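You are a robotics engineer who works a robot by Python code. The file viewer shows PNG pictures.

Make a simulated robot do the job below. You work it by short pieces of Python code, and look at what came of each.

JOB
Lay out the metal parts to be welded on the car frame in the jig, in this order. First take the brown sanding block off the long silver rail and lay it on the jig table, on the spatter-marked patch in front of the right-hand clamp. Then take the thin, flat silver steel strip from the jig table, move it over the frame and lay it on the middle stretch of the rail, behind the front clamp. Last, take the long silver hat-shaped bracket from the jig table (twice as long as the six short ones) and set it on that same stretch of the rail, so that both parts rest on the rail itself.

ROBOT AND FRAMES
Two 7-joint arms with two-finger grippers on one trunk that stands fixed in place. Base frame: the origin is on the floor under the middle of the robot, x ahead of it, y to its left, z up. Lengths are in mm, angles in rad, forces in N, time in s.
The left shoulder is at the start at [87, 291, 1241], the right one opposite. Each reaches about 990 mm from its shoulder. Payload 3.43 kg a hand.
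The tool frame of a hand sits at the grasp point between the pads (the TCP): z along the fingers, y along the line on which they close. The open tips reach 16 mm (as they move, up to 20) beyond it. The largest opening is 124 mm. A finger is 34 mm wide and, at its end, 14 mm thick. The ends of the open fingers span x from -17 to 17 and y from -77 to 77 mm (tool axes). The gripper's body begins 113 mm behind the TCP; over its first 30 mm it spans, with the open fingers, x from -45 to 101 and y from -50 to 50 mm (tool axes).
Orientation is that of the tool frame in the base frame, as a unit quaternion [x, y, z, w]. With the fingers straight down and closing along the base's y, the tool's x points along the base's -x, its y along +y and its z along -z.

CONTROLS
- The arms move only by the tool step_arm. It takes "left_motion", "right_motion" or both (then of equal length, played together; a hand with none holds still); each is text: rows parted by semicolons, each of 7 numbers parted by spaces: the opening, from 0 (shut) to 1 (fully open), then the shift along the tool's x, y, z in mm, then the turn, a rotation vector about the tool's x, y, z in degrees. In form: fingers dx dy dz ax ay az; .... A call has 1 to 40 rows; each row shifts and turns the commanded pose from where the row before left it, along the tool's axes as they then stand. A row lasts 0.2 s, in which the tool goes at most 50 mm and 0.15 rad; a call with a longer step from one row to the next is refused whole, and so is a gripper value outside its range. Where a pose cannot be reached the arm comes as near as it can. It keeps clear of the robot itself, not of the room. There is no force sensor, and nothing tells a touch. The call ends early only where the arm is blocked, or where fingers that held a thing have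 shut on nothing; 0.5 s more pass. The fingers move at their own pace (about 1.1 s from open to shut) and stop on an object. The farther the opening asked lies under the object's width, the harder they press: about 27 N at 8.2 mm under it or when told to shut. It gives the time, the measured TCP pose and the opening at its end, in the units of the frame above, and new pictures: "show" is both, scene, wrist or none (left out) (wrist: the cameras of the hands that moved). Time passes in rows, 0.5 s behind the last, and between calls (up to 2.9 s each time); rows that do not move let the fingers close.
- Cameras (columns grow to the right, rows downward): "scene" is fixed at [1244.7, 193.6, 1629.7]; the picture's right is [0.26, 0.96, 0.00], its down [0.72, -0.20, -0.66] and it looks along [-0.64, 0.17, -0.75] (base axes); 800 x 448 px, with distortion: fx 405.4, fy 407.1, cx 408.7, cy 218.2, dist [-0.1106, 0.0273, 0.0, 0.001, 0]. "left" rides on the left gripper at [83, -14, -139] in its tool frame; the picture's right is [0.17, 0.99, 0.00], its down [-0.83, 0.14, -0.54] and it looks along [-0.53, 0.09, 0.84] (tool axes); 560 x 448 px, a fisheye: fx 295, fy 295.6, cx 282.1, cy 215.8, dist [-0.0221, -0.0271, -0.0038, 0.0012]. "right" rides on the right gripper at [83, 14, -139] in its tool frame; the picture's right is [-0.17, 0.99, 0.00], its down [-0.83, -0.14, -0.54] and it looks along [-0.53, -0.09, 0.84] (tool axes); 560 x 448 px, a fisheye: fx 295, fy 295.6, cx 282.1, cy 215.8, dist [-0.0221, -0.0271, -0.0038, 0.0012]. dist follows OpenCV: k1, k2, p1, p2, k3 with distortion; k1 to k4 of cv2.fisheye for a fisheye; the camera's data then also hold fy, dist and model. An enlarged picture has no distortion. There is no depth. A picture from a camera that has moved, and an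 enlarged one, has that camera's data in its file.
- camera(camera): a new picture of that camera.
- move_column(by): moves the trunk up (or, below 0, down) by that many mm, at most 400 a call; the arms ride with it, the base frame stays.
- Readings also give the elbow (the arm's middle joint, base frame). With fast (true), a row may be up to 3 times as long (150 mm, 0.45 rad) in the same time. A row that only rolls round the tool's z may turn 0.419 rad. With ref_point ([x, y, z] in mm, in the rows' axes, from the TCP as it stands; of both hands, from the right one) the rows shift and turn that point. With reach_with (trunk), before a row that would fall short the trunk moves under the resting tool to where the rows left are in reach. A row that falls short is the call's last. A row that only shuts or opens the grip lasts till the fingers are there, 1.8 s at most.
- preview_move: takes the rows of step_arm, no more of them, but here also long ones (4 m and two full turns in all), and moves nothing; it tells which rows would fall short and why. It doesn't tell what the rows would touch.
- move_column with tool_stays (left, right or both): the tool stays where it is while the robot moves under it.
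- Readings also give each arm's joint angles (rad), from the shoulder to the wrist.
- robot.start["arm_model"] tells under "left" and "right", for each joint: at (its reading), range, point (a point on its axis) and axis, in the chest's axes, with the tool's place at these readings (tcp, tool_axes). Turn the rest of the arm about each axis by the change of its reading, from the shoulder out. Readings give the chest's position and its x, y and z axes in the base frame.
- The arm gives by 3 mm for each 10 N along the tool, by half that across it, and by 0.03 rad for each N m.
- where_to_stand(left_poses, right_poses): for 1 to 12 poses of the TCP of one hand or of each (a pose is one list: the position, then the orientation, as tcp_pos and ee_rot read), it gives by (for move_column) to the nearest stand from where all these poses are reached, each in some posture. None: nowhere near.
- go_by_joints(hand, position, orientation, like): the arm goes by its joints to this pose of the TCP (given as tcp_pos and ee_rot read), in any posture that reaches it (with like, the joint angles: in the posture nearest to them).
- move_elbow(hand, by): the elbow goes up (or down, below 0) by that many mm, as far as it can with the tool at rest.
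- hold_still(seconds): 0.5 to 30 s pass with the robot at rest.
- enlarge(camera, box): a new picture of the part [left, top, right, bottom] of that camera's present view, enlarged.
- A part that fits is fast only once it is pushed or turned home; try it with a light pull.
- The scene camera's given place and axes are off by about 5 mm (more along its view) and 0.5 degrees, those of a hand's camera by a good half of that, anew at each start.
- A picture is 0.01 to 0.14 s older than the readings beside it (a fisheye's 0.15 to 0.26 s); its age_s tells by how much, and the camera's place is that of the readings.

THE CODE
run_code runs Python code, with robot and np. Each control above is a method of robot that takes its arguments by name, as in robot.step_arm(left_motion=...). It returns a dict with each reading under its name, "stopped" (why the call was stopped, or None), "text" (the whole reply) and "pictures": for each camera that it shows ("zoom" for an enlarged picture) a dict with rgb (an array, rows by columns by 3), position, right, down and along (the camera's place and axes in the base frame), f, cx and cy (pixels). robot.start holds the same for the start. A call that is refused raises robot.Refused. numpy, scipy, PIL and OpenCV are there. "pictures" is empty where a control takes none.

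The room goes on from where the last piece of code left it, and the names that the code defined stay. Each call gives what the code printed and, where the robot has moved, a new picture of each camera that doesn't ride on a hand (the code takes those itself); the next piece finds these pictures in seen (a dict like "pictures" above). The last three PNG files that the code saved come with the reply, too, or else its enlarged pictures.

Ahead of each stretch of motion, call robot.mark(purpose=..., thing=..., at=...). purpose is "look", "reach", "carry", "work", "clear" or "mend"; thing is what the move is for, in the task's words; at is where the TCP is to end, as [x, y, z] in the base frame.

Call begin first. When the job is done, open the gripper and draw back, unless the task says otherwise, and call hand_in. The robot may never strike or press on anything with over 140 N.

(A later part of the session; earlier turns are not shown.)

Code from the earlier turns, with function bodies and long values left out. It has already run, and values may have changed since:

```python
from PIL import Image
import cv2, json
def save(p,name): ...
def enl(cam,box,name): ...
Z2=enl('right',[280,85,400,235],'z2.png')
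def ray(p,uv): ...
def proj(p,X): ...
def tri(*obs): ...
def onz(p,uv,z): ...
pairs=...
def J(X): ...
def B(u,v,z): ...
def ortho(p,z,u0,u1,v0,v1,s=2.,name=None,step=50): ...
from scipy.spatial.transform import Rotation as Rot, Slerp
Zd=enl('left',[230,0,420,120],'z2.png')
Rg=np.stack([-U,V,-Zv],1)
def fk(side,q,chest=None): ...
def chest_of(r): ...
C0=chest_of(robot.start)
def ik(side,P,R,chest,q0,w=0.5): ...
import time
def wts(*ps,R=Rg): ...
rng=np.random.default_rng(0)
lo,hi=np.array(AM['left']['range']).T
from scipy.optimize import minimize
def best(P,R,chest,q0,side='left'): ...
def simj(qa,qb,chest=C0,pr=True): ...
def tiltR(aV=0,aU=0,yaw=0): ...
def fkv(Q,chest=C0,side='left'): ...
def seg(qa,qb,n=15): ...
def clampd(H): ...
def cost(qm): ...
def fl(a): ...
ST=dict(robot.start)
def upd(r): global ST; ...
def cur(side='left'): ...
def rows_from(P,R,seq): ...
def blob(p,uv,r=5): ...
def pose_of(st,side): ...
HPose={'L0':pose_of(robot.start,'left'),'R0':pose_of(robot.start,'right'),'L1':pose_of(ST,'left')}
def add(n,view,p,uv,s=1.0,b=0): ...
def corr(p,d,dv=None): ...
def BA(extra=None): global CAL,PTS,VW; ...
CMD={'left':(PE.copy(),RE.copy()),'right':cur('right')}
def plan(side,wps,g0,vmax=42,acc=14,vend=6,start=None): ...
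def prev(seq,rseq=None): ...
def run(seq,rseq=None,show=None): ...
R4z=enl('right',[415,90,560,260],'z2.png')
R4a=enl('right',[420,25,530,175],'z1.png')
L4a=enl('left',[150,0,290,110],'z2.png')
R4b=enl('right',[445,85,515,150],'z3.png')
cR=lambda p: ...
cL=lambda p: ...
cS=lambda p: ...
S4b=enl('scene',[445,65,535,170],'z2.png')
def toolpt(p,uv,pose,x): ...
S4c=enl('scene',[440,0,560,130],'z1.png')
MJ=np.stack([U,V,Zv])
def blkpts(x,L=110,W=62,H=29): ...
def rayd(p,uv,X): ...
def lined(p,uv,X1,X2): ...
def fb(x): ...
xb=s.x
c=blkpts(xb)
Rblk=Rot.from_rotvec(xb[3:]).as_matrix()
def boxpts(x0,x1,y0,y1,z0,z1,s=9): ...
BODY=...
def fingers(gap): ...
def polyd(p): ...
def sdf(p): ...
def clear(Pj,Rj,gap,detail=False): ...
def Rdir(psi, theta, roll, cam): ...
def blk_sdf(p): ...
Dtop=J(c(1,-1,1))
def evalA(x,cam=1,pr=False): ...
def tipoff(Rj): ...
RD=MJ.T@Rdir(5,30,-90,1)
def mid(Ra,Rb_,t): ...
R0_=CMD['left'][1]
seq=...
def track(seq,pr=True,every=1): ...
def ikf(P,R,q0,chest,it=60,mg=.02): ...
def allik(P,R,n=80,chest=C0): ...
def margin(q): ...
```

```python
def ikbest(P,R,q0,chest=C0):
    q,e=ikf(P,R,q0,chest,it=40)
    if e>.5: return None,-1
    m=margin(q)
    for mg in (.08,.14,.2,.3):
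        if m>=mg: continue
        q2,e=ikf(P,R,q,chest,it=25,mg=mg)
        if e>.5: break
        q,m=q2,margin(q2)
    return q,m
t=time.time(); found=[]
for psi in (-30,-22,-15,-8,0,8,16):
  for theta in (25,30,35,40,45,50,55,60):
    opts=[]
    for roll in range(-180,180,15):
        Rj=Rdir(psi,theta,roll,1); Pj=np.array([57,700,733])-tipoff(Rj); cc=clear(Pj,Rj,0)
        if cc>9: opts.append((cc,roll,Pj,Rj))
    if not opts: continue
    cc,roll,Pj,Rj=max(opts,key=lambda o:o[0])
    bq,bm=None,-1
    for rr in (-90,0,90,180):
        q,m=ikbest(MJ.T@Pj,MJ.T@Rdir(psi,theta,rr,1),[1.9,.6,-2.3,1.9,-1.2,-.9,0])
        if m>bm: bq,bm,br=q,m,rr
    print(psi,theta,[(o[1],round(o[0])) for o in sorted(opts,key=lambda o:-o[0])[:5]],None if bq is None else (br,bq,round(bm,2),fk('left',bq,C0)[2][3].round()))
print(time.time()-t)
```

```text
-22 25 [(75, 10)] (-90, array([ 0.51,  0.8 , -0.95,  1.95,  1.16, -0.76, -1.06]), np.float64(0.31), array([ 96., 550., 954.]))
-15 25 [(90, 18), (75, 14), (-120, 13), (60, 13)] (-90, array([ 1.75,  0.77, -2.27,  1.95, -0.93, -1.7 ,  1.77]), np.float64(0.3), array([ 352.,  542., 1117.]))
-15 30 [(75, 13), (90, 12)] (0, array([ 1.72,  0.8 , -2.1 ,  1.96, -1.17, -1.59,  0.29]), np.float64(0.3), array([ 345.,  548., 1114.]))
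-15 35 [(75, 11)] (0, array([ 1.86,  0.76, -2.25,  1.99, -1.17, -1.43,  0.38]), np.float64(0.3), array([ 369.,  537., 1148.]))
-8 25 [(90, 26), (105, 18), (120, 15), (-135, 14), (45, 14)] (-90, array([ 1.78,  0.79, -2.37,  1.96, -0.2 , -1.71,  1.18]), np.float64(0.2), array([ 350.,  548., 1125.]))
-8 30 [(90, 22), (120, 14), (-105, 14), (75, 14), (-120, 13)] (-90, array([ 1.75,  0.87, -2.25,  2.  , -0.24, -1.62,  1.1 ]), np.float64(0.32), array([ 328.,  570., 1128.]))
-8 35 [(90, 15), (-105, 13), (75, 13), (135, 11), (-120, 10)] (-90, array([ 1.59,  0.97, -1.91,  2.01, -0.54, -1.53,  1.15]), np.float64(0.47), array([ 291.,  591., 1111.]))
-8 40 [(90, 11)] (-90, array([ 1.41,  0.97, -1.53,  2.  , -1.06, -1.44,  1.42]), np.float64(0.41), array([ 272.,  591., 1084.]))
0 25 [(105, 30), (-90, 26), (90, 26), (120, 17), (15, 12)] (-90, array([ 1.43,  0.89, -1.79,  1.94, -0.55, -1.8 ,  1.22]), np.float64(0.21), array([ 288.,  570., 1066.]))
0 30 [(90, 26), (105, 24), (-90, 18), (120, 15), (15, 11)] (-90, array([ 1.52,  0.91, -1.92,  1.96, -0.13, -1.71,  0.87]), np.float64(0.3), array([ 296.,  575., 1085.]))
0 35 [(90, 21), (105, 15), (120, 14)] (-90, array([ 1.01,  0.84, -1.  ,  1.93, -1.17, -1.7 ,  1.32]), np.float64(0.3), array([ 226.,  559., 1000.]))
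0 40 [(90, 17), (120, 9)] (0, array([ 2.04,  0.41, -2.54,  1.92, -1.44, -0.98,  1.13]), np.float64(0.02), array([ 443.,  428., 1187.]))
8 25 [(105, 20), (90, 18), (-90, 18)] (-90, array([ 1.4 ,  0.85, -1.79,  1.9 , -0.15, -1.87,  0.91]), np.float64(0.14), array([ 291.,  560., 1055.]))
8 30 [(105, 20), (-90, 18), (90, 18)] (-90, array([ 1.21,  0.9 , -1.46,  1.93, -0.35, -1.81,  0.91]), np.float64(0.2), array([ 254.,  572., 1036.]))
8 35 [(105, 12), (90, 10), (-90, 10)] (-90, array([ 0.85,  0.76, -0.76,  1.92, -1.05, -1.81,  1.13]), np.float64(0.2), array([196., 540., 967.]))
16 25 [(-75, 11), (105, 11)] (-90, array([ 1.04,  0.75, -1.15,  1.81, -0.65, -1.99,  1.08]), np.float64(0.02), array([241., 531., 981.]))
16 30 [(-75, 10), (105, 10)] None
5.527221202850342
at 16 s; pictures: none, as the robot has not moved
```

```python
def RJ(psi,theta,roll=-90): return MJ.T@Rdir(psi,theta,roll,1)
def track(seq,pr=True,every=1,q=None):
    q=np.array(ST['left_joint angles']) if q is None else q; ch=chest_of(ST)
    for i,(P,R,g) in enumerate(seq):
        q,e=ikf(P,R,q,ch,mg=.03); pts=fk('left',q,ch)[2]
        arm=np.array([J(pts[3]+(pts[4]-pts[3])*t) for t in np.linspace(0,1,8)])
        if pr and (i%every==0 or i==len(seq)-1): print(J(P).round(),q,round(e,1),'el',pts[3].round(),'w5',J(pts[4]).round(),'armclr',round(sdf(arm).min()-65),clear(J(P),MJ@R,g*124,True)[0])
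    return q
wp=[(B(100,700,1100),R0_,.25),(B(130,585,1045),RJ(-10,88,-100),.1),(B(100,560,900),RJ(-20,78,-105),0),(B(65,565,800),RJ(-20,55,-100),0),(B(52,605,772),RJ(-12,38,-94),0),(B(52,650,768),RJ(-5,31),0),(B(52,696,752),RJ(0,29),0),(B(54,640,747),RJ(-4,29),0),(B(56,575,747),RJ(-10,29),0)]
seq=plan('left',wp,.35,vmax=38)
track(seq); prev(seq)
```

```text
[  78.  796. 1103.] [ 2.8   0.94 -2.16  1.39 -1.44  0.46  1.19] 0.0 el [ 290.  584. 1386.] w5 [  28.  761. 1416.] armclr 316 ('cbar', 'f-1', 46.2)
[  83.  771. 1102.] [ 2.82  0.96 -2.13  1.5  -1.44  0.43  1.28] 0.0 el [ 282.  590. 1385.] w5 [  29.  737. 1415.] armclr 316 ('cbar', 'f-1', 45.3)
[  92.  735. 1101.] [ 2.83  0.99 -2.09  1.65 -1.43  0.41  1.42] 0.0 el [ 274.  596. 1383.] w5 [  33.  701. 1414.] armclr 316 ('cbar', 'f+1', 44.5)
[ 100.  698. 1100.] [ 2.83  1.   -2.05  1.79 -1.42  0.4   1.55] 0.0 el [ 269.  599. 1382.] w5 [  37.  666. 1412.] armclr 316 ('cbar', 'f+1', 48.3)
[ 111.  663. 1093.] [ 2.82  0.97 -2.03  1.89 -1.42  0.39  1.68] 0.0 el [ 279.  590. 1388.] w5 [  55.  630. 1407.] armclr 321 ('cyl', 'f-1', 50.7)
[ 123.  630. 1081.] [ 2.8   0.9  -2.01  1.96 -1.42  0.39  1.81] 0.0 el [ 299.  572. 1397.] w5 [  84.  596. 1397.] armclr 315 ('cyl', 'f+1', 39.3)
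[ 131.  599. 1062.] [ 2.76  0.81 -2.    2.02 -1.41  0.38  1.93] 0.0 el [ 323.  549. 1402.] w5 [ 111.  564. 1380.] armclr 303 ('cyl', 'f+1', 28.7)
[ 126.  581. 1032.] [ 2.71  0.8  -2.01  2.11 -1.38  0.31  2.03] 0.0 el [ 333.  546. 1393.] w5 [ 112.  545. 1352.] armclr 280 ('cyl', 'f+1', 37.2)
[117. 573. 996.] [ 2.66  0.82 -2.04  2.19 -1.34  0.19  2.07] 0.0 el [ 337.  551. 1376.] w5 [ 104.  536. 1318.] armclr 250 ('cyl', 'f+1', 39.2)
[111. 568. 960.] [ 2.59  0.82 -2.07  2.25 -1.3   0.05  2.11] 0.0 el [ 344.  552. 1358.] w5 [  97.  527. 1282.] armclr 220 ('cyl', 'f+1', 40.8)
[104. 563. 923.] [ 2.52  0.82 -2.11  2.3  -1.27 -0.11  2.13] 0.0 el [ 354.  551. 1338.] w5 [  91.  518. 1244.] armclr 191 ('cyl', 'f+1', 45.0)
[ 97. 559. 887.] [ 2.43  0.79 -2.16  2.34 -1.24 -0.3   2.17] 0.0 el [ 367.  545. 1315.] w5 [  85.  504. 1204.] armclr 164 ('flange', 'cam', 43.7)
[ 87. 557. 854.] [ 2.34  0.75 -2.22  2.38 -1.24 -0.55  2.23] 0.0 el [ 381.  534. 1290.] w5 [  76.  486. 1161.] armclr 146 ('flange', 'cam', 36.8)
[ 77. 559. 828.] [ 2.25  0.69 -2.29  2.4  -1.28 -0.78  2.33] 0.0 el [ 399.  515. 1262.] w5 [  70.  465. 1120.] armclr 134 ('flange', 'cam', 34.9)
[ 68. 562. 807.] [ 2.16  0.56 -2.39  2.39 -1.4  -0.98  2.58] 0.0 el [ 426.  474. 1234.] w5 [  71.  435. 1075.] armclr 122 ('flange', 'cam', 33.4)
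[ 61. 571. 791.] [ 2.18  0.27 -2.54  2.34 -1.44 -0.9   2.97] 39.4 el [ 463.  375. 1240.] w5 [  97.  394. 1051.] armclr 128 ('flange', 'cam', 34.6)
[ 57. 584. 780.] [ 2.15  0.27 -2.54  2.26 -1.44 -0.9   2.97] 61.9 el [ 463.  376. 1228.] w5 [ 109.  403. 1032.] armclr 114 ('flange', 'cam', 32.8)
[ 53. 602. 773.] [ 2.11  0.3  -2.54  2.16 -1.44 -0.93  2.97] 85.2 el [ 460.  385. 1212.] w5 [ 116.  419. 1010.] armclr 96 ('flange', 'cam', 26.5)
[ 51. 628. 770.] [ 2.06  0.33 -2.54  2.05 -1.44 -0.96  2.97] 103.0 el [ 455.  397. 1195.] w5 [122. 440. 985.] armclr 74 ('flange', 'cam', 18.6)
[ 52. 664. 765.] [ 1.99  0.37 -2.54  1.92 -1.44 -1.03  2.97] 107.3 el [ 446.  412. 1170.] w5 [120. 468. 950.] armclr 49 ('flange', 'cam', 14.4)
[ 52. 694. 751.] [ 1.92  0.39 -2.54  1.79 -1.44 -1.09  2.97] 97.6 el [ 438.  418. 1145.] w5 [116. 487. 916.] armclr 34 ('flange', 'brk', 19.3)
[ 53. 656. 747.] [ 1.92  0.36 -2.54  1.85 -1.44 -1.08  2.97] 104.3 el [ 442.  408. 1147.] w5 [117. 466. 924.] armclr 43 ('s1base', 'f-1', 26.5)
[ 55. 622. 747.] [ 1.95  0.32 -2.54  1.92 -1.44 -1.04  2.97] 113.8 el [ 448.  395. 1154.] w5 [121. 445. 938.] armclr 55 ('s1bolt', 'f-1', 27.2)
[ 55. 596. 747.] [ 1.97  0.29 -2.54  1.98 -1.44 -0.99  2.97] 121.8 el [ 454.  380. 1163.] w5 [126. 427. 952.] armclr 65 ('s1base', 'f-1', 28.4)
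[ 56. 581. 747.] [ 1.99  0.25 -2.54  2.01 -1.44 -0.96  2.97] 126.9 el [ 458.  368. 1171.] w5 [130. 415. 962.] armclr 75 ('table', 'f-1', 31.1)
[ 56. 575. 747.] [ 2.    0.24 -2.54  2.03 -1.44 -0.94  2.97] 128.8 el [ 460.  363. 1174.] w5 [131. 410. 967.] armclr 79 ('table', 'f-1', 31.1)
26 rows: left hand would fall short: row 16, 17, 18, 19, 22, 23, 24, 25 (row 16: joint 3, 5 at its end (1 is at the shoulder); short by 6.0 mm and 0.035 rad; another posture of the arm reaches the last pose; with reach_with the robot looks for a place from which the rows are in reach)
at 16 s; pictures: scene
```

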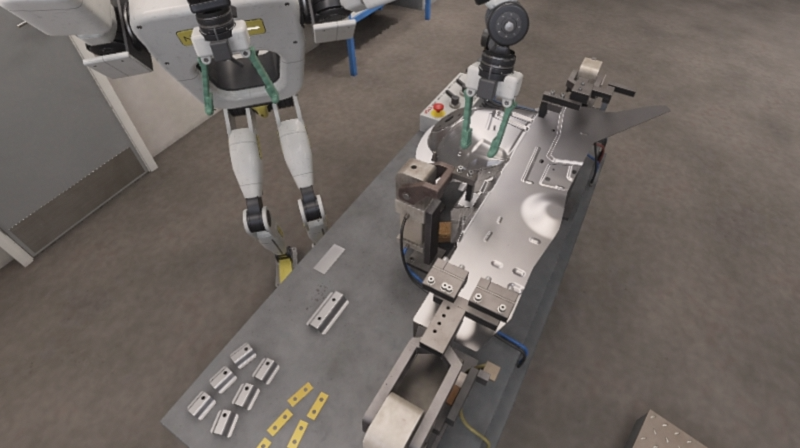

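```python
qD,m=ikbest(B(52,696,752),RJ(-2,29),[1.52,0.91,-1.92,1.96,-0.13,-1.71,0.87]); print(qD,m)
sq=plan('left',[(B(54,640,747),RJ(-6,31),0),(B(56,575,747),RJ(-12,34),0)],0,vmax=20,start=(B(52,696,752),RJ(-2,29)))
track(sq,q=qD)
print()
wp=[(B(100,700,1100),R0_,.25),(B(130,585,1045),RJ(-60,78,-150),.1),(B(110,560,920),RJ(-55,66,-135),0),(B(85,560,830),RJ(-45,50,-120),0),(B(65,570,790),RJ(-28,38,-102),0),(B(54,600,775),RJ(-12,32,-92),0),(B(52,650,768),RJ(-5,30),0),(B(52,696,752),RJ(-2,29),0),(B(54,640,747),RJ(-6,31),0),(B(56,575,747),RJ(-12,34),0)]
seq=plan('left',wp,.35,vmax=38)
track(seq); prev(seq)
```

```text
[ 1.59  0.9  -2.03  1.95 -0.18 -1.68  0.98] 0.3290177418739948
[ 52. 686. 751.] [ 1.6   0.89 -2.06  1.97 -0.19 -1.69  0.99] 0.0 el [ 309.  571. 1098.] w5 [  1. 515. 924.] armclr -46 ('flange', 'brk', 18.6)
[ 53. 668. 749.] [ 1.6   0.88 -2.08  2.   -0.19 -1.71  1.02] 0.0 el [ 312.  567. 1096.] w5 [ -0. 502. 924.] armclr -46 ('cbolt', 'f-1', 26.0)
[ 54. 650. 747.] [ 1.6   0.86 -2.11  2.03 -0.2  -1.74  1.04] 0.0 el [ 316.  563. 1094.] w5 [ -1. 489. 924.] armclr -42 ('s1base', 'f-1', 26.6)
[ 54. 631. 747.] [ 1.6   0.84 -2.13  2.06 -0.21 -1.76  1.06] 0.0 el [ 319.  559. 1092.] w5 [ -3. 476. 925.] armclr -37 ('s1base', 'f-1', 27.0)
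[ 55. 613. 747.] [ 1.6   0.83 -2.16  2.1  -0.23 -1.78  1.08] 0.0 el [ 322.  555. 1089.] w5 [ -4. 464. 927.] armclr -31 ('s1bolt', 'f-1', 27.4)
[ 55. 595. 747.] [ 1.6   0.81 -2.18  2.13 -0.24 -1.8   1.1 ] 0.0 el [ 325.  551. 1086.] w5 [ -6. 451. 928.] armclr -26 ('s1base', 'f-1', 28.1)
[ 56. 580. 747.] [ 1.6   0.8  -2.19  2.15 -0.25 -1.82  1.11] 0.0 el [ 328.  547. 1084.] w5 [ -7. 442. 930.] armclr -25 ('table', 'f-1', 30.3)
[ 56. 575. 747.] [ 1.6   0.79 -2.2   2.16 -0.26 -1.83  1.12] 0.0 el [ 329.  545. 1083.] w5 [ -8. 438. 930.] armclr -25 ('table', 'f-1', 30.2)

[  78.  796. 1103.] [ 2.8   0.94 -2.16  1.39 -1.44  0.46  1.19] 0.0 el [ 290.  584. 1386.] w5 [  28.  761. 1416.] armclr 316 ('cbar', 'f-1', 46.2)
[  83.  772. 1102.] [ 2.82  0.96 -2.13  1.5  -1.44  0.43  1.28] 0.0 el [ 282.  590. 1385.] w5 [  29.  737. 1415.] armclr 316 ('cbar', 'f-1', 45.3)
[  92.  735. 1101.] [ 2.83  0.99 -2.09  1.65 -1.43  0.41  1.41] 0.0 el [ 274.  596. 1383.] w5 [  33.  702. 1414.] armclr 316 ('cbar', 'f+1', 44.5)
[ 100.  699. 1100.] [ 2.83  1.   -2.05  1.79 -1.42  0.4   1.55] 0.0 el [ 269.  599. 1382.] w5 [  37.  666. 1413.] armclr 316 ('cbar', 'f+1', 48.1)
[ 111.  664. 1094.] [ 2.83  1.   -2.02  1.91 -1.4   0.37  1.69] 0.0 el [ 271.  597. 1383.] w5 [  45.  630. 1406.] armclr 316 ('cyl', 'f-1', 50.3)
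[ 122.  631. 1081.] [ 2.81  0.98 -2.    2.04 -1.37  0.32  1.84] 0.0 el [ 279.  592. 1385.] w5 [  55.  593. 1394.] armclr 315 ('cyl', 'f+1', 38.6)
[ 131.  600. 1062.] [ 2.78  0.94 -1.98  2.15 -1.33  0.25  1.98] 0.0 el [ 292.  583. 1386.] w5 [  64.  557. 1376.] armclr 302 ('cyl', 'f+1', 27.0)
[ 127.  580. 1032.] [ 2.74  0.93 -2.    2.27 -1.3   0.14  2.09] 0.0 el [ 300.  580. 1379.] w5 [  61.  532. 1347.] armclr 281 ('cyl', 'f+1', 36.7)
[121. 572. 997.] [ 2.67  0.96 -2.03  2.35 -1.25 -0.03  2.09] 0.0 el [ 301.  588. 1359.] w5 [  48.  523. 1310.] armclr 252 ('cyl', 'f+1', 42.0)
[116. 566. 960.] [ 2.59  0.99 -2.07  2.42 -1.19 -0.21  2.04] 0.0 el [ 302.  596. 1335.] w5 [  35.  519. 1271.] armclr 221 ('cyl', 'f+1', 47.6)
[111. 561. 924.] [ 2.48  1.02 -2.11  2.46 -1.12 -0.43  1.96] 0.0 el [ 303.  602. 1308.] w5 [  22.  515. 1228.] armclr 190 ('flange', 'cam', 34.9)
[103. 557. 888.] [ 2.6   0.9  -2.54  2.48 -0.77 -0.7   1.84] 0.4 el [ 322.  580. 1337.] w5 [   6.  510. 1179.] armclr 153 ('flange', 'cam', 19.8)
[ 94. 558. 856.] [ 2.4   0.99 -2.51  2.48 -0.62 -0.96  1.59] 0.0 el [ 311.  601. 1281.] w5 [ -21.  507. 1127.] armclr 101 ('flange', 'cam', 16.3)
[ 85. 560. 830.] [ 2.05  1.17 -2.37  2.45 -0.11 -1.15  0.91] 0.0 el [ 256.  635. 1207.] w5 [ -74.  497. 1060.] armclr 36 ('flange', 'cam', 14.2)
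[ 78. 562. 812.] [ 1.42  1.03 -2.16  2.42  1.4  -1.19 -0.56] 0.0 el [ 245.  606. 1088.] w5 [-104.  405.  965.] armclr -6 ('flange', 'cam', 17.7)
[ 71. 565. 799.] [ 0.55  0.85 -1.13  2.37  1.43 -1.06 -1.21] 0.0 el [103. 560. 966.] w5 [-74. 350. 935.] armclr 22 ('flange', 'cam', 23.4)
[ 64. 571. 789.] [ 0.39  0.69 -0.94  2.31  1.43 -0.92 -1.42] 0.0 el [ 58. 515. 929.] w5 [-58. 328. 917.] armclr 3 ('flange', 'cam', 28.1)
[ 59. 581. 782.] [ 0.32  0.53 -0.79  2.25  1.43 -0.81 -1.58] 0.0 el [ 32. 464. 901.] w5 [-31. 316. 905.] armclr 44 ('flange', 'cam', 33.8)
[ 55. 596. 776.] [ 0.3   0.39 -0.69  2.17  1.43 -0.73 -1.69] 0.0 el [ 24. 418. 882.] w5 [ -2. 316. 895.] armclr 90 ('cyl', 'f+1', 34.0)
[ 52. 628. 771.] [ 0.35  0.34 -0.62  2.07  1.44 -0.72 -1.71] 0.0 el [ 43. 400. 874.] w5 [ 23. 340. 882.] armclr 108 ('flange', 'cam', 23.5)
[ 52. 665. 764.] [ 0.41  0.34 -0.58  1.97  1.41 -0.74 -1.64] 0.0 el [ 67. 403. 872.] w5 [ 36. 374. 867.] armclr 108 ('flange', 'cam', 15.7)
[ 52. 693. 751.] [ 0.46  0.36 -0.56  1.87  1.34 -0.76 -1.53] 0.0 el [ 82. 410. 874.] w5 [ 39. 402. 850.] armclr 88 ('pin', 'cam', 14.9)
[ 53. 656. 747.] [ 0.4   0.35 -0.6   1.94  1.37 -0.74 -1.58] 0.0 el [ 61. 405. 874.] w5 [ 30. 367. 855.] armclr 102 ('s1base', 'f-1', 26.6)
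[ 55. 621. 747.] [ 0.34  0.34 -0.64  2.01  1.4  -0.72 -1.63] 0.0 el [ 40. 402. 874.] w5 [ 20. 336. 863.] armclr 106 ('s1bolt', 'f-1', 27.2)
[ 55. 596. 747.] [ 0.31  0.34 -0.67  2.06  1.41 -0.7  -1.66] 0.0 el [ 25. 400. 876.] w5 [ 11. 315. 870.] armclr 108 ('s1base', 'f-1', 28.1)
[ 56. 581. 747.] [ 0.28  0.34 -0.69  2.09  1.41 -0.69 -1.68] 0.0 el [ 16. 399. 878.] w5 [  5. 302. 875.] armclr 109 ('table', 'f-1', 30.3)
[ 56. 575. 747.] [ 0.27  0.34 -0.7   2.11  1.41 -0.69 -1.69] 0.0 el [ 12. 399. 878.] w5 [  3. 297. 877.] armclr 110 ('table', 'f-1', 30.2)
27 rows: left hand would fall short: row 15, 16, 17, 18, 19, 25 (row 15: the arm can't take that pose from this posture; short by 15.0 mm and 0.087 rad; another posture of the arm reaches the last pose; with reach_with the robot looks for a place from which the rows are in reach)
at 16 s; pictures: scene
```

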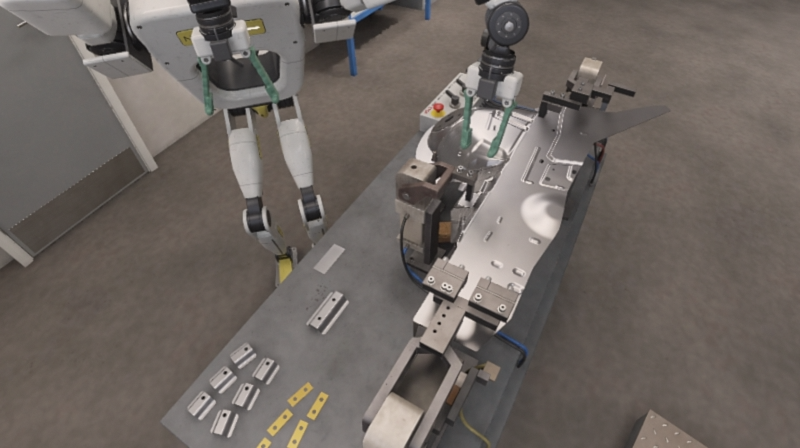

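```python
WP=[]
for k,obs in {'pin':[(cL(Zd),(118,299)),(cR(R4z),(333,77)),(cS(S4b),(165,374))],'stud':[(cL(Zd),(168,465)),(cR(R4z),(405,177)),(cS(S4b),(268,375))],'disc':[(cL(Zd),(286,126)),(cR(R4a),(515,249)),(cS(S4b),(225,235))],'h1':[(cL(Zd),(203,152)),(cR(R4a),(439,285)),(cS(S4b),(182,269))],'stud2':[(cL(Zd),(375,481)),(cS(S4b),(416,260))]}.items():
    X,e=tri(*obs); print(k,J(X),np.round(e,1)); WP.append(J(X))
def tipoff(Rj,gap=0):
    F=np.concatenate(list(fingers(gap).values()))@Rj.T; return F[F[:,2]<F[:,2].min()+.5].mean(0)
gu,gv=np.meshgrid(np.arange(-330,20,8.),np.arange(535,850,8.)); G2=np.c_[gu.ravel(),gv.ravel()]
din=-polyd(np.c_[G2[:,0],np.minimum(G2[:,1],700)]); ok=din>-2
top=np.minimum(985,931+.55*(G2[:,1]-612)+8); WH=np.c_[G2,np.where(din<28,860+np.maximum(0,G2[:,1]-684)*.75,top)][ok]; WH=np.vstack([WH,WP])
def armd(q):
    pts=fk('left',q,C0)[2]; arm=np.array([J(pts[3]+(pts[4]-pts[3])*t) for t in np.linspace(0,1,12)]+[J(pts[5])])
    return np.linalg.norm(arm[:,None]-WH,axis=-1).min()
for gap in (36,):
 for theta in (16,20,24):
  for psi in (-8,-4,0,4):
    Rj=Rdir(psi,theta,-90,1); Pj=np.array([53,706,730])-tipoff(Rj,gap); q,e=ikf(MJ.T@Pj,MJ.T@Rj,qD,C0)
    q2,e2=ikf(MJ.T@(Pj+np.array([3,-125,-6])),RJ(psi-8,theta+6),q,C0)
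    print(theta,psi,Pj.round(),clear(Pj,Rj,gap,True)[:2],q,round(e,1),round(armd(q)),'| end',round(margin(q2),2),round(e2,1),round(armd(q2)))
```

```text
pin [-85.64 623.7  885.37] [1.1 1.4 0.5]
stud [-61.38 708.48 934.63] [0.4 0.4 0.3]
disc [-187.69  617.13  935.2 ] [0.2 0.4 0.6]
h1 [-153.68  601.29  922.41] [0.3 0.7 0.9]
stud2 [-147.64  766.88  990.03] [0.5 0.5]
16 -8 [ 52. 696. 766.] [('pin', 'cam', 11.2), ('s1bolt', 'f-1', 27.0)] [ 1.76  0.72 -2.41  1.91 -0.29 -1.85  1.33] 0.0 74 | end 0.02 10.1 109
16 -4 [ 52. 696. 766.] [('pin', 'cam', 20.1), ('cbolt', 'f-1', 28.6)] [ 1.7   0.75 -2.3   1.89 -0.24 -1.88  1.23] 0.0 72 | end 0.02 14.9 109
16 0 [ 53. 696. 766.] [('cbolt', 'f-1', 28.4), ('pin', 'cam', 30.1)] [ 1.63  0.76 -2.19  1.87 -0.19 -1.91  1.13] 0.0 68 | end 0.02 112.5 107
16 4 [ 54. 696. 766.] [('cyl', 'f+1', 26.3), ('cbolt', 'f-1', 27.9)] [ 1.57  0.76 -2.08  1.84 -0.15 -1.94  1.06] 0.0 65 | end 0.02 106.9 99
20 -8 [ 52. 698. 767.] [('pin', 'cam', 5.4), ('flange', 'brk', 15.0)] [ 1.79  0.77 -2.38  1.94 -0.3  -1.78  1.29] 0.0 77 | end 0.05 0.0 106
20 -4 [ 52. 698. 767.] [('pin', 'cam', 14.4), ('flange', 'brk', 20.4)] [ 1.71  0.8  -2.25  1.93 -0.24 -1.81  1.18] 0.0 72 | end 0.02 0.0 102
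20 0 [ 53. 698. 767.] [('pin', 'cam', 24.7), ('flange', 'cam', 28.4)] [ 1.63  0.81 -2.13  1.9  -0.19 -1.84  1.08] 0.0 69 | end 0.02 25.0 111
20 4 [ 54. 698. 767.] [('cyl', 'f+1', 26.3), ('cbolt', 'f-1', 28.2)] [ 1.55  0.81 -2.02  1.88 -0.15 -1.88  1.  ] 0.0 66 | end 0.02 61.6 105
24 -8 [ 52. 701. 767.] [('pin', 'cam', -0.8), ('flange', 'brk', 2.9)] [ 1.8   0.82 -2.34  1.97 -0.3  -1.7   1.23] 0.0 77 | end 0.13 0.0 110
24 -4 [ 53. 701. 767.] [('pin', 'cam', 8.3), ('flange', 'brk', 8.5)] [ 1.7   0.85 -2.19  1.96 -0.24 -1.74  1.11] 0.0 74 | end 0.1 0.0 104
24 0 [ 53. 701. 767.] [('flange', 'cam', 16.8), ('pin', 'cam', 19.1)] [ 1.61  0.86 -2.06  1.94 -0.18 -1.78  1.01] 0.0 70 | end 0.06 0.0 99
24 4 [ 53. 701. 767.] [('flange', 'cam', 22.1), ('cyl', 'body', 24.7)] [ 1.52  0.86 -1.93  1.91 -0.13 -1.82  0.92] 0.0 66 | end 0.03 0.0 94
at 16 s; pictures: none, as the robot has not moved
```

```python
def chest_guess(x,z,pitch): return np.array([x,0,z]),Rot.from_rotvec([0,np.radians(pitch),0]).as_matrix()
gD=30/124
wpA=[(B(100,700,1100),R0_,.3),(B(128,580,1045),RJ(-60,80,-150),gD),(B(100,560,900),RJ(-15,75,-105),gD)]
seqA=plan('left',wpA,.35,vmax=38); qA=track(seqA,every=3); prev(seqA)
wpB=[(B(65,565,810),RJ(-5,50,-92),gD),(B(54,610,780),RJ(0,28),gD),(B(53,660,778),RJ(2,24),gD),(B(53,700,765),RJ(2,24),gD),(B(55,640,760),RJ(-2,24),gD),(B(58,570,760),RJ(-8,24),gD)]
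for ch in (chest_guess(10,1440,3),chest_guess(50,1440,15),chest_guess(30,1400,10)):
    q=qA
    for t in np.linspace(0,1,8):
        c_=(C0[0]+(ch[0]-C0[0])*t,mid(C0[1],ch[1],t)); q,e=ikf(*seqA[-1][:2],q,c_)
    print(ch[0],q,e)
    for i,(P,R,g) in enumerate(plan('left',wpB,gD,start=seqA[-1][:2],vmax=30)):
        q,e=ikf(P,R,q,ch,mg=.03)
        if i%3==0 or e>1: print('  ',J(P).round(),q,round(e,1),fk('left',q,ch)[2][3].round())
```

```text
[  78.  796. 1103.] [ 2.8   0.94 -2.16  1.39 -1.44  0.46  1.19] 0.0 el [ 290.  584. 1386.] w5 [  28.  761. 1416.] armclr 316 ('cbar', 'f-1', 46.2)
[  99.  703. 1100.] [ 2.83  1.   -2.06  1.77 -1.43  0.4   1.53] 0.0 el [ 270.  599. 1382.] w5 [  37.  670. 1413.] armclr 315 ('cbar', 'f+1', 45.7)
[ 128.  605. 1069.] [ 2.79  0.94 -1.98  2.11 -1.35  0.3   1.94] 0.0 el [ 290.  583. 1388.] w5 [  64.  566. 1383.] armclr 308 ('cyl', 'f+1', 28.7)
[111. 564. 977.] [ 2.64  0.86 -2.05  2.34 -1.3  -0.01  2.21] 0.0 el [ 331.  561. 1365.] w5 [  76.  510. 1296.] armclr 241 ('cyl', 'f+1', 43.0)
[101. 560. 906.] [ 2.48  0.76 -2.14  2.35 -1.28 -0.26  2.31] 0.0 el [ 370.  536. 1331.] w5 [  92.  496. 1222.] armclr 184 ('cbolts', 'f+1', 37.1)
[100. 560. 900.] [ 2.46  0.76 -2.15  2.35 -1.28 -0.28  2.31] 0.0 el [ 373.  534. 1327.] w5 [  93.  495. 1216.] armclr 179 ('cbolts', 'f+1', 37.0)
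14 rows: every row is in reach
[  10    0 1440] [ 1.61  0.57 -2.37  1.85 -0.83 -0.47  1.99] 0.025195103478752708
   [ 97. 559. 891.] [ 1.59  0.56 -2.38  1.85 -0.83 -0.52  2.01] 0.0 [ 367.  475. 1403.]
   [ 75. 558. 834.] [ 1.4   0.4  -2.45  1.75 -0.92 -0.85  2.18] 0.0 [ 378.  420. 1334.]
   [ 61. 572. 799.] [ 1.18  0.25 -2.43  1.51 -1.21 -1.06  2.45] 0.0 [ 360.  367. 1254.]
   [ 54. 608. 780.] [ 0.98  0.13 -2.43  1.11 -1.36 -1.16  2.56] 0.0 [ 323.  321. 1189.]
   [ 53. 695. 768.] [ 0.97  0.14 -2.54  0.86 -1.02 -1.04  2.27] 0.0 [ 320.  327. 1186.]
   [ 56. 617. 760.] [ 0.91  0.11 -2.46  0.98 -1.2  -1.24  2.42] 0.0 [ 303.  314. 1167.]
   [ 58. 570. 760.] [ 0.84  0.1  -2.4   1.02 -1.36 -1.37  2.52] 0.0 [ 287.  308. 1152.]
[  50    0 1440] [ 1.79  0.63 -2.33  1.97 -0.89 -0.57  2.04] 0.010943433605201749
   [ 97. 559. 891.] [ 1.76  0.61 -2.34  1.96 -0.9  -0.62  2.06] 0.0 [ 396.  492. 1390.]
   [ 75. 558. 834.] [ 1.56  0.42 -2.41  1.85 -1.03 -0.94  2.28] 0.0 [ 409.  430. 1316.]
   [ 61. 572. 799.] [ 1.32  0.27 -2.39  1.58 -1.41 -1.14  2.65] 0.0 [ 387.  371. 1231.]
   [ 59. 580. 791.] [ 1.31  0.14 -2.54  1.47 -1.44 -1.07  2.8 ] 2.7 [ 388.  327. 1219.]
   [ 57. 591. 785.] [ 1.25  0.12 -2.54  1.34 -1.44 -1.09  2.78] 11.1 [ 375.  319. 1200.]
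   [ 54. 608. 780.] [ 1.18  0.1  -2.54  1.18 -1.44 -1.1   2.75] 13.9 [ 360.  310. 1181.]
   [ 53. 637. 779.] [ 1.16  0.09 -2.54  1.06 -1.44 -1.1   2.73] 5.2 [ 353.  307. 1173.]
   [ 53. 695. 768.] [ 1.18  0.15 -2.53  0.98 -1.18 -1.11  2.46] 0.0 [ 356.  332. 1180.]
   [ 56. 617. 760.] [ 1.07  0.11 -2.45  1.02 -1.42 -1.29  2.65] 0.0 [ 330.  314. 1151.]
   [ 58. 570. 760.] [ 0.93  0.25 -2.07  1.11 -1.44 -1.69  2.42] 0.0 [ 291.  358. 1126.]
[  30    0 1400] [ 1.8   0.63 -2.33  1.99 -0.94 -0.49  2.07] 0.00956422836559801
   [ 97. 559. 891.] [ 1.78  0.61 -2.34  2.   -0.94 -0.54  2.09] 0.0 [ 379.  492. 1386.]
   [ 75. 558. 834.] [ 1.59  0.42 -2.43  1.92 -1.08 -0.87  2.34] 0.0 [ 402.  428. 1316.]
   [ 61. 572. 799.] [ 1.37  0.21 -2.49  1.69 -1.44 -1.03  2.76] 0.0 [ 394.  354. 1234.]
   [ 59. 580. 791.] [ 1.33  0.17 -2.54  1.58 -1.44 -1.02  2.79] 10.4 [ 389.  337. 1219.]
   [ 57. 591. 785.] [ 1.28  0.15 -2.54  1.46 -1.44 -1.05  2.77] 20.9 [ 380.  332. 1200.]
   [ 54. 608. 780.] [ 1.22  0.14 -2.54  1.31 -1.44 -1.07  2.74] 26.5 [ 368.  325. 1180.]
   [ 53. 637. 779.] [ 1.18  0.13 -2.54  1.19 -1.44 -1.08  2.72] 19.5 [ 360.  322. 1169.]
   [ 53. 667. 777.] [ 1.18  0.14 -2.54  1.15 -1.44 -1.08  2.7 ] 3.1 [ 360.  326. 1169.]
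   [ 53. 695. 768.] [ 1.19  0.17 -2.54  1.1  -1.29 -1.09  2.54] 0.0 [ 360.  340. 1172.]
   [ 55. 647. 760.] [ 1.13  0.12 -2.54  1.13 -1.44 -1.15  2.7 ] 1.5 [ 347.  320. 1152.]
   [ 56. 617. 760.] [ 1.1   0.11 -2.54  1.14 -1.44 -1.19  2.71] 16.8 [ 341.  315. 1145.]
   [ 58. 570. 760.] [ 0.82  0.39 -1.82  1.29 -1.43 -1.85  2.22] 0.0 [ 265.  407. 1098.]
at 16 s; pictures: scene
```

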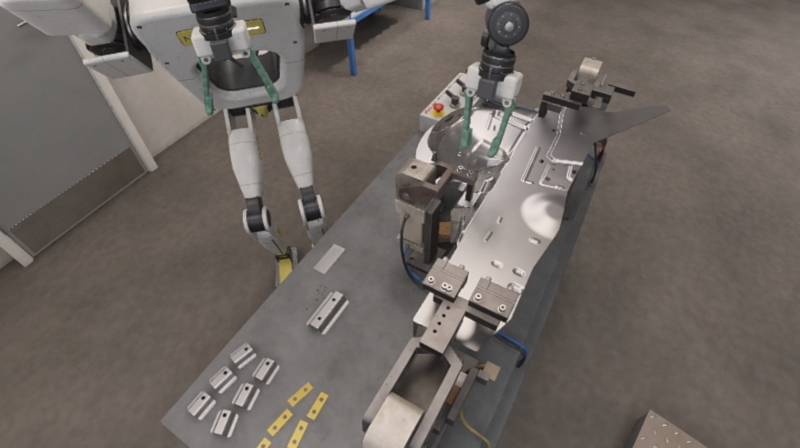

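```python
wpA=[(B(95,700,1102),R0_,.3),(B(122,575,1050),RJ(-60,80,-150),gD),(B(95,550,890),RJ(-15,72,-105),gD)]
seqA=plan('left',wpA,.35,vmax=38)
robot.mark(purpose='mend',thing='brown sanding block',at=fl(B(53,700,765)))
if prev(seqA):
    r=run(seqA)
    L5=robot.camera(camera='left')['pictures']['left']; HPose['L5']=cur(); save(L5,'l1.png')
    R5=robot.camera(camera='right')['pictures']['right']; save(R5,'r1.png')
```

```text
14 rows: every row is in reach
clock: 19.5
left_tcp_pos: [454.6, 319.6, 890.7]
left_ee_rot: [0.378, 0.912, 0.124, 0.096]
left_finger_gap: 30.4
left_joint angles: [2.416, 0.707, -2.152, 2.407, -1.318, -0.38, 2.435]
left_elbow: [387.1, 520.3, 1319.0]
right_tcp_pos: [431.2, 43.6, 1175.7]
right_ee_rot: [0.0, 1.0, -0.001, 0.001]
right_finger_gap: 124.0
right_joint angles: [2.885, -0.045, -1.676, 1.672, -1.326, 0.75, -2.941]
right_elbow: [366.5, -242.7, 1504.6]
left joints allow a turn about the tool's z of: [5.411, -0.524]
trunk travel left (down, up): [-397.0, 194.0]
chest position: [69.9, 0.1, 1251.8]
chest axes: [[0.8573, 0.0, -0.5149], [0.0, 1.0, 0.0], [0.5149, -0.0001, 0.8573]]
jig [ 95.46 547.44 890.7 ]
stopped None err(jig) [ 0.46 -2.56  0.7 ] rot err deg [-0.03 -0.09  0.01]
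at 19 s; pictures: scene, l1.png, r1.png
```

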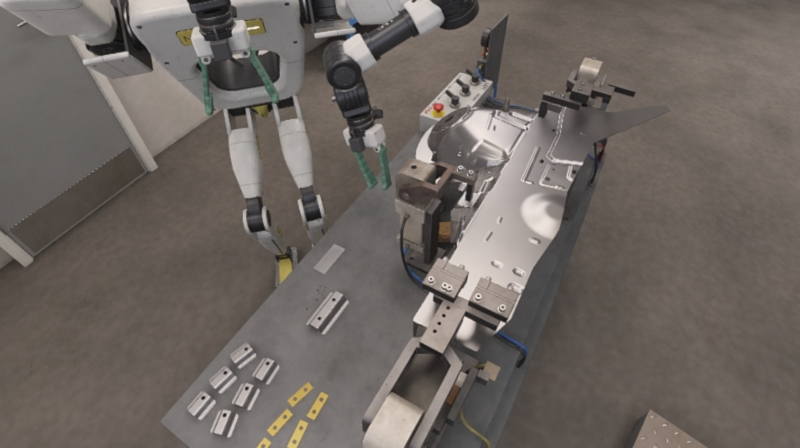

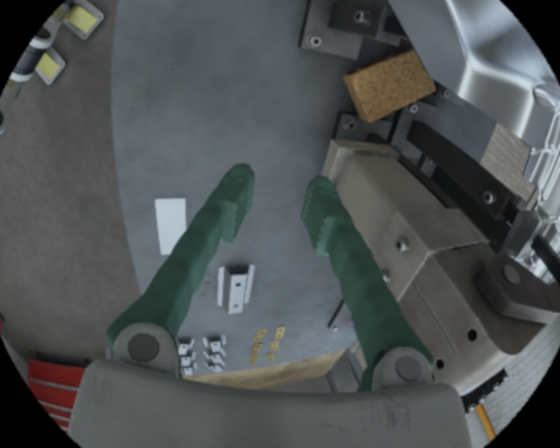

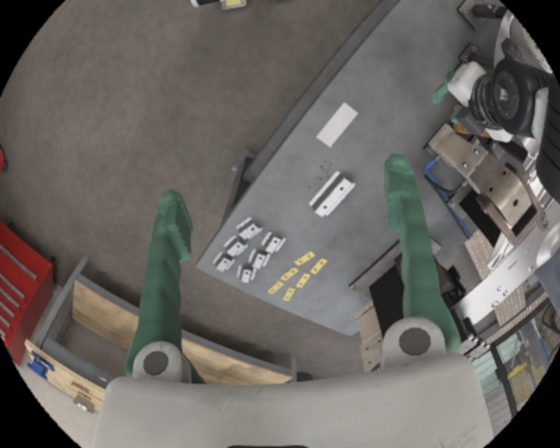

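```python
L5a=enl('left',[295,20,455,165],'z1.png')
L5b=enl('left',[135,185,275,325],'z2.png')
R5a=enl('right',[425,40,550,150],'z3.png')
```

```text
z1.png (560, 560, 3) {'position': [351.5, 350.6, 1010.3], 'right': [0.5407, 0.793, 0.2808], 'down': [0.5239, -0.5786, 0.6251], 'along': [0.6581, -0.1909, -0.7283], 'f': 676.0, 'cx': -30.1, 'cy': 671.9, 'age_s': 0.245}
z2.png (560, 560, 3) {'position': [351.5, 350.6, 1010.3], 'right': [0.5407, 0.793, 0.2808], 'down': [0.5239, -0.5786, 0.6251], 'along': [0.6581, -0.1909, -0.7283], 'f': 999.4, 'cx': 584.0, 'cy': 120.9, 'age_s': 0.245}
z3.png (560, 560, 3) {'position': [347.5, 58.5, 1313.9], 'right': [0.1644, 0.9864, 0.0003], 'down': [0.8293, -0.1383, 0.5414], 'along': [0.5341, -0.0887, -0.8408], 'f': 295.4, 'cx': -73.7, 'cy': 633.3, 'age_s': 0.175}
at 19 s; pictures: z1.png, z2.png, z3.png
```

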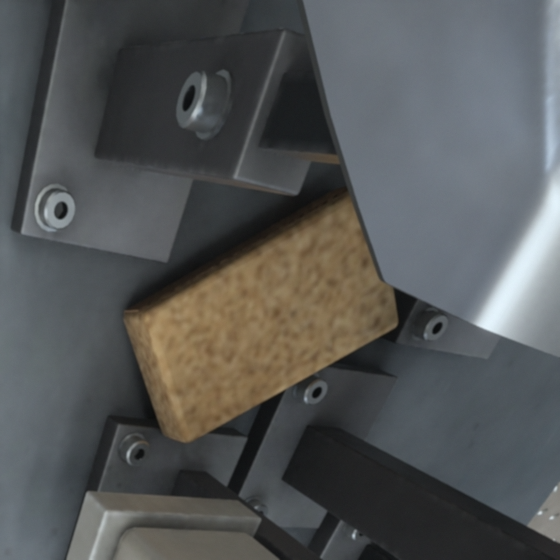

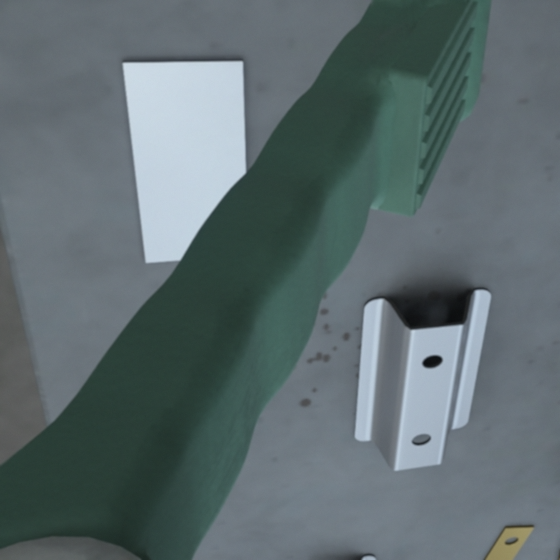

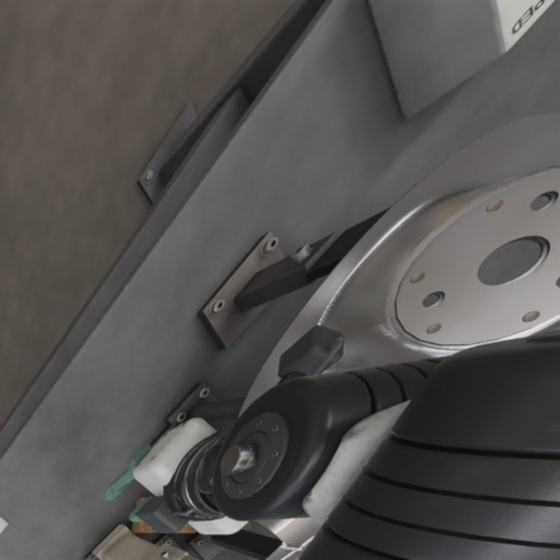

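```python
add('strip far-left','L5',L5b,(123,61.5)); add('strip far right','L5',L5b,(243.5,61)); add('strip near left','L5',L5b,(145.5,262.5))
add('hole far','L5',L5b,(432,361)); add('hole near','L5',L5b,(421.5,439)); add('spot','L5',L5b,(305,402.5),b=6)
add('s1bolt','L5',L5a,(61,210),1.5); add('s1bolt','R4',R4b,(101,181),1.5)
add('s2bolt','L5',L5a,(316,392),1.5); add('s2bolt','R4',R4b,(285,438),1.5)
add('s3bolt','L5',L5a,(437,326),1.5); add('s3bolt','R4',R4b,(402,341),1.5)
add('pbolt','L5',L5a,(189,98),1.5); add('pbolt','R4',R4b,(262,125),1.5)
add('cbolt','L5',L5a,(137,453),1.5); add('cbolt','L4',L4a,(331,372),1.5)
add('flc','L5',L5a,(383,280),1.5); add('flc','R4',R4b,(357,237),1.5); add('flc','L4',L4a,(121,136),1.5)
add('cylc','L5',L5a,(87,491),2); add('cylc','L4',L4a,(214,383),3); add('cylc','R4',R4b,(21,373),3)
for k,(a,b) in pairs.items(): add(k,'R4',{**Z2,**{kk:R4b[kk] for kk in ('position','right','down','along')}},b,3)
BA()
P,R=HPose['L5']
im=R5a['rgb'].copy()
for n in ('cam','body'):
    for uv in proj(cR(R5a),P+BODY[n]@R.T): cv2.circle(im,(int(uv[0]),int(uv[1])),1,(255,0,0),-1)
Image.fromarray(im).resize((1120,1120)).save('z1.png')
P,R=HPose['L4']; im=S4c['rgb'].copy()
for n in ('cam','body'):
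    for uv in proj(cS(S4c),P+BODY[n]@R.T): cv2.circle(im,(int(uv[0]),int(uv[1])),1,(255,0,0),-1)
Image.fromarray(im).save('z2.png')
S5a=enl('scene',[300,0,490,200],'z3.png')
```

```text
rms 4.114894886018089 max 44.04337232548426 {'S': array([-0.55, -3.61,  0.18,  0.69, -5.29,  4.54]), 'L': array([ 0.56, -0.39, -0.92,  3.2 ,  1.59, -1.69]), 'R': array([-0.95,  1.  , -2.88, -1.74, -4.  ,  5.57])} [ 13.47  38.16 101.99] {'L0': array([-0.14, -0.15,  0.13,  1.35, -0.81, -0.01]), 'L1': array([ 0.64,  0.32, -0.19, -3.8 ,  2.27, -1.96]), 'L4': array([ 0.07, -0.14, -0.07,  0.88,  0.11,  0.51]), 'L5': array([-0.39,  0.1 , -0.37,  0.44, -0.79,  0.76]), 'R0': array([ 0.05,  0.03, -0.06, -0.15,  0.64,  0.57]), 'R4': array([ 0.16, -0.02,  0.22,  0.02, -0.92,  0.18]), 'S': array([0., 0., 0., 0., 0., 0.])}
strip far-left [221.17 460.64 697.87] [1.06 0.68 1.83]
strip far right [221.16 500.42 698.26] [1.07 0.67 1.82]
strip near right [320.5  499.88 699.5 ] [1.16 0.77 2.03]
strip near left [320.76 460.59 698.59] [1.1  0.74 1.82]
hole far [380.05 579.92 719.13] [1.1  0.71 1.77]
hole near [441.67 580.   719.28] [1.13 0.76 1.79]
spot [428.38 524.66 698.06] [1.14 0.78 1.82]
spot2 [330.82 526.98 698.22] [1.16 0.76 2.01]
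spot3 [355.68 513.84 697.59] [1.17 0.78 2.01]
sd [111.65 960.34 980.41] [0.79 0.67 1.53]
sf [203.77 938.08 976.72] [0.76 0.71 1.54]
sb [ 41.37 877.26 976.65] [0.78 0.55 1.55]
se [ 16.18 993.86 978.56] [0.87 0.69 1.56]
hole [ -79.7  1001.63  982.68] [1.01 0.84 1.7 ]
ct [ 133.82  677.59 1020.27] [0.76 0.62 1.52]
lb0 [-279.12  872.8  1060.52] [1.73 1.62 2.2 ]
lb1 [-278.94  900.8  1060.72] [1.74 1.66 2.19]
lb2 [-322.88  938.39 1083.42] [1.76 1.82 2.17]
lb3 [-290.59  938.68 1084.83] [1.71 1.72 2.13]
s1bolt [  9.82 623.25 716.17] [1.42 1.44 3.23]
s2bolt [ 55.08 777.65 745.29] [ 8.84  6.35 33.1 ]
s3bolt [ 15.5  716.76 824.22] [1.88 1.81 2.74]
pbolt [-24.77 626.57 782.53] [1.33 1.81 3.18]
cbolt [101.11 691.24 719.11] [1.4  0.97 2.19]
flc [  5.5  650.12 858.24] [1.03 0.86 1.52]
cylc [103.56 642.83 764.15] [1.41 0.97 2.21]
z3.png (448, 800, 3) {'position': [1244.7, 193.6, 1629.7], 'right': [0.2643, 0.9645, 0.0], 'down': [0.723, -0.1981, -0.6618], 'along': [-0.6383, 0.1749, -0.7497], 'f': 872.8, 'cx': 431.3, 'cy': 486.9, 'age_s': 0.031}
at 19 s; pictures: z1.png, z2.png, z3.png
```

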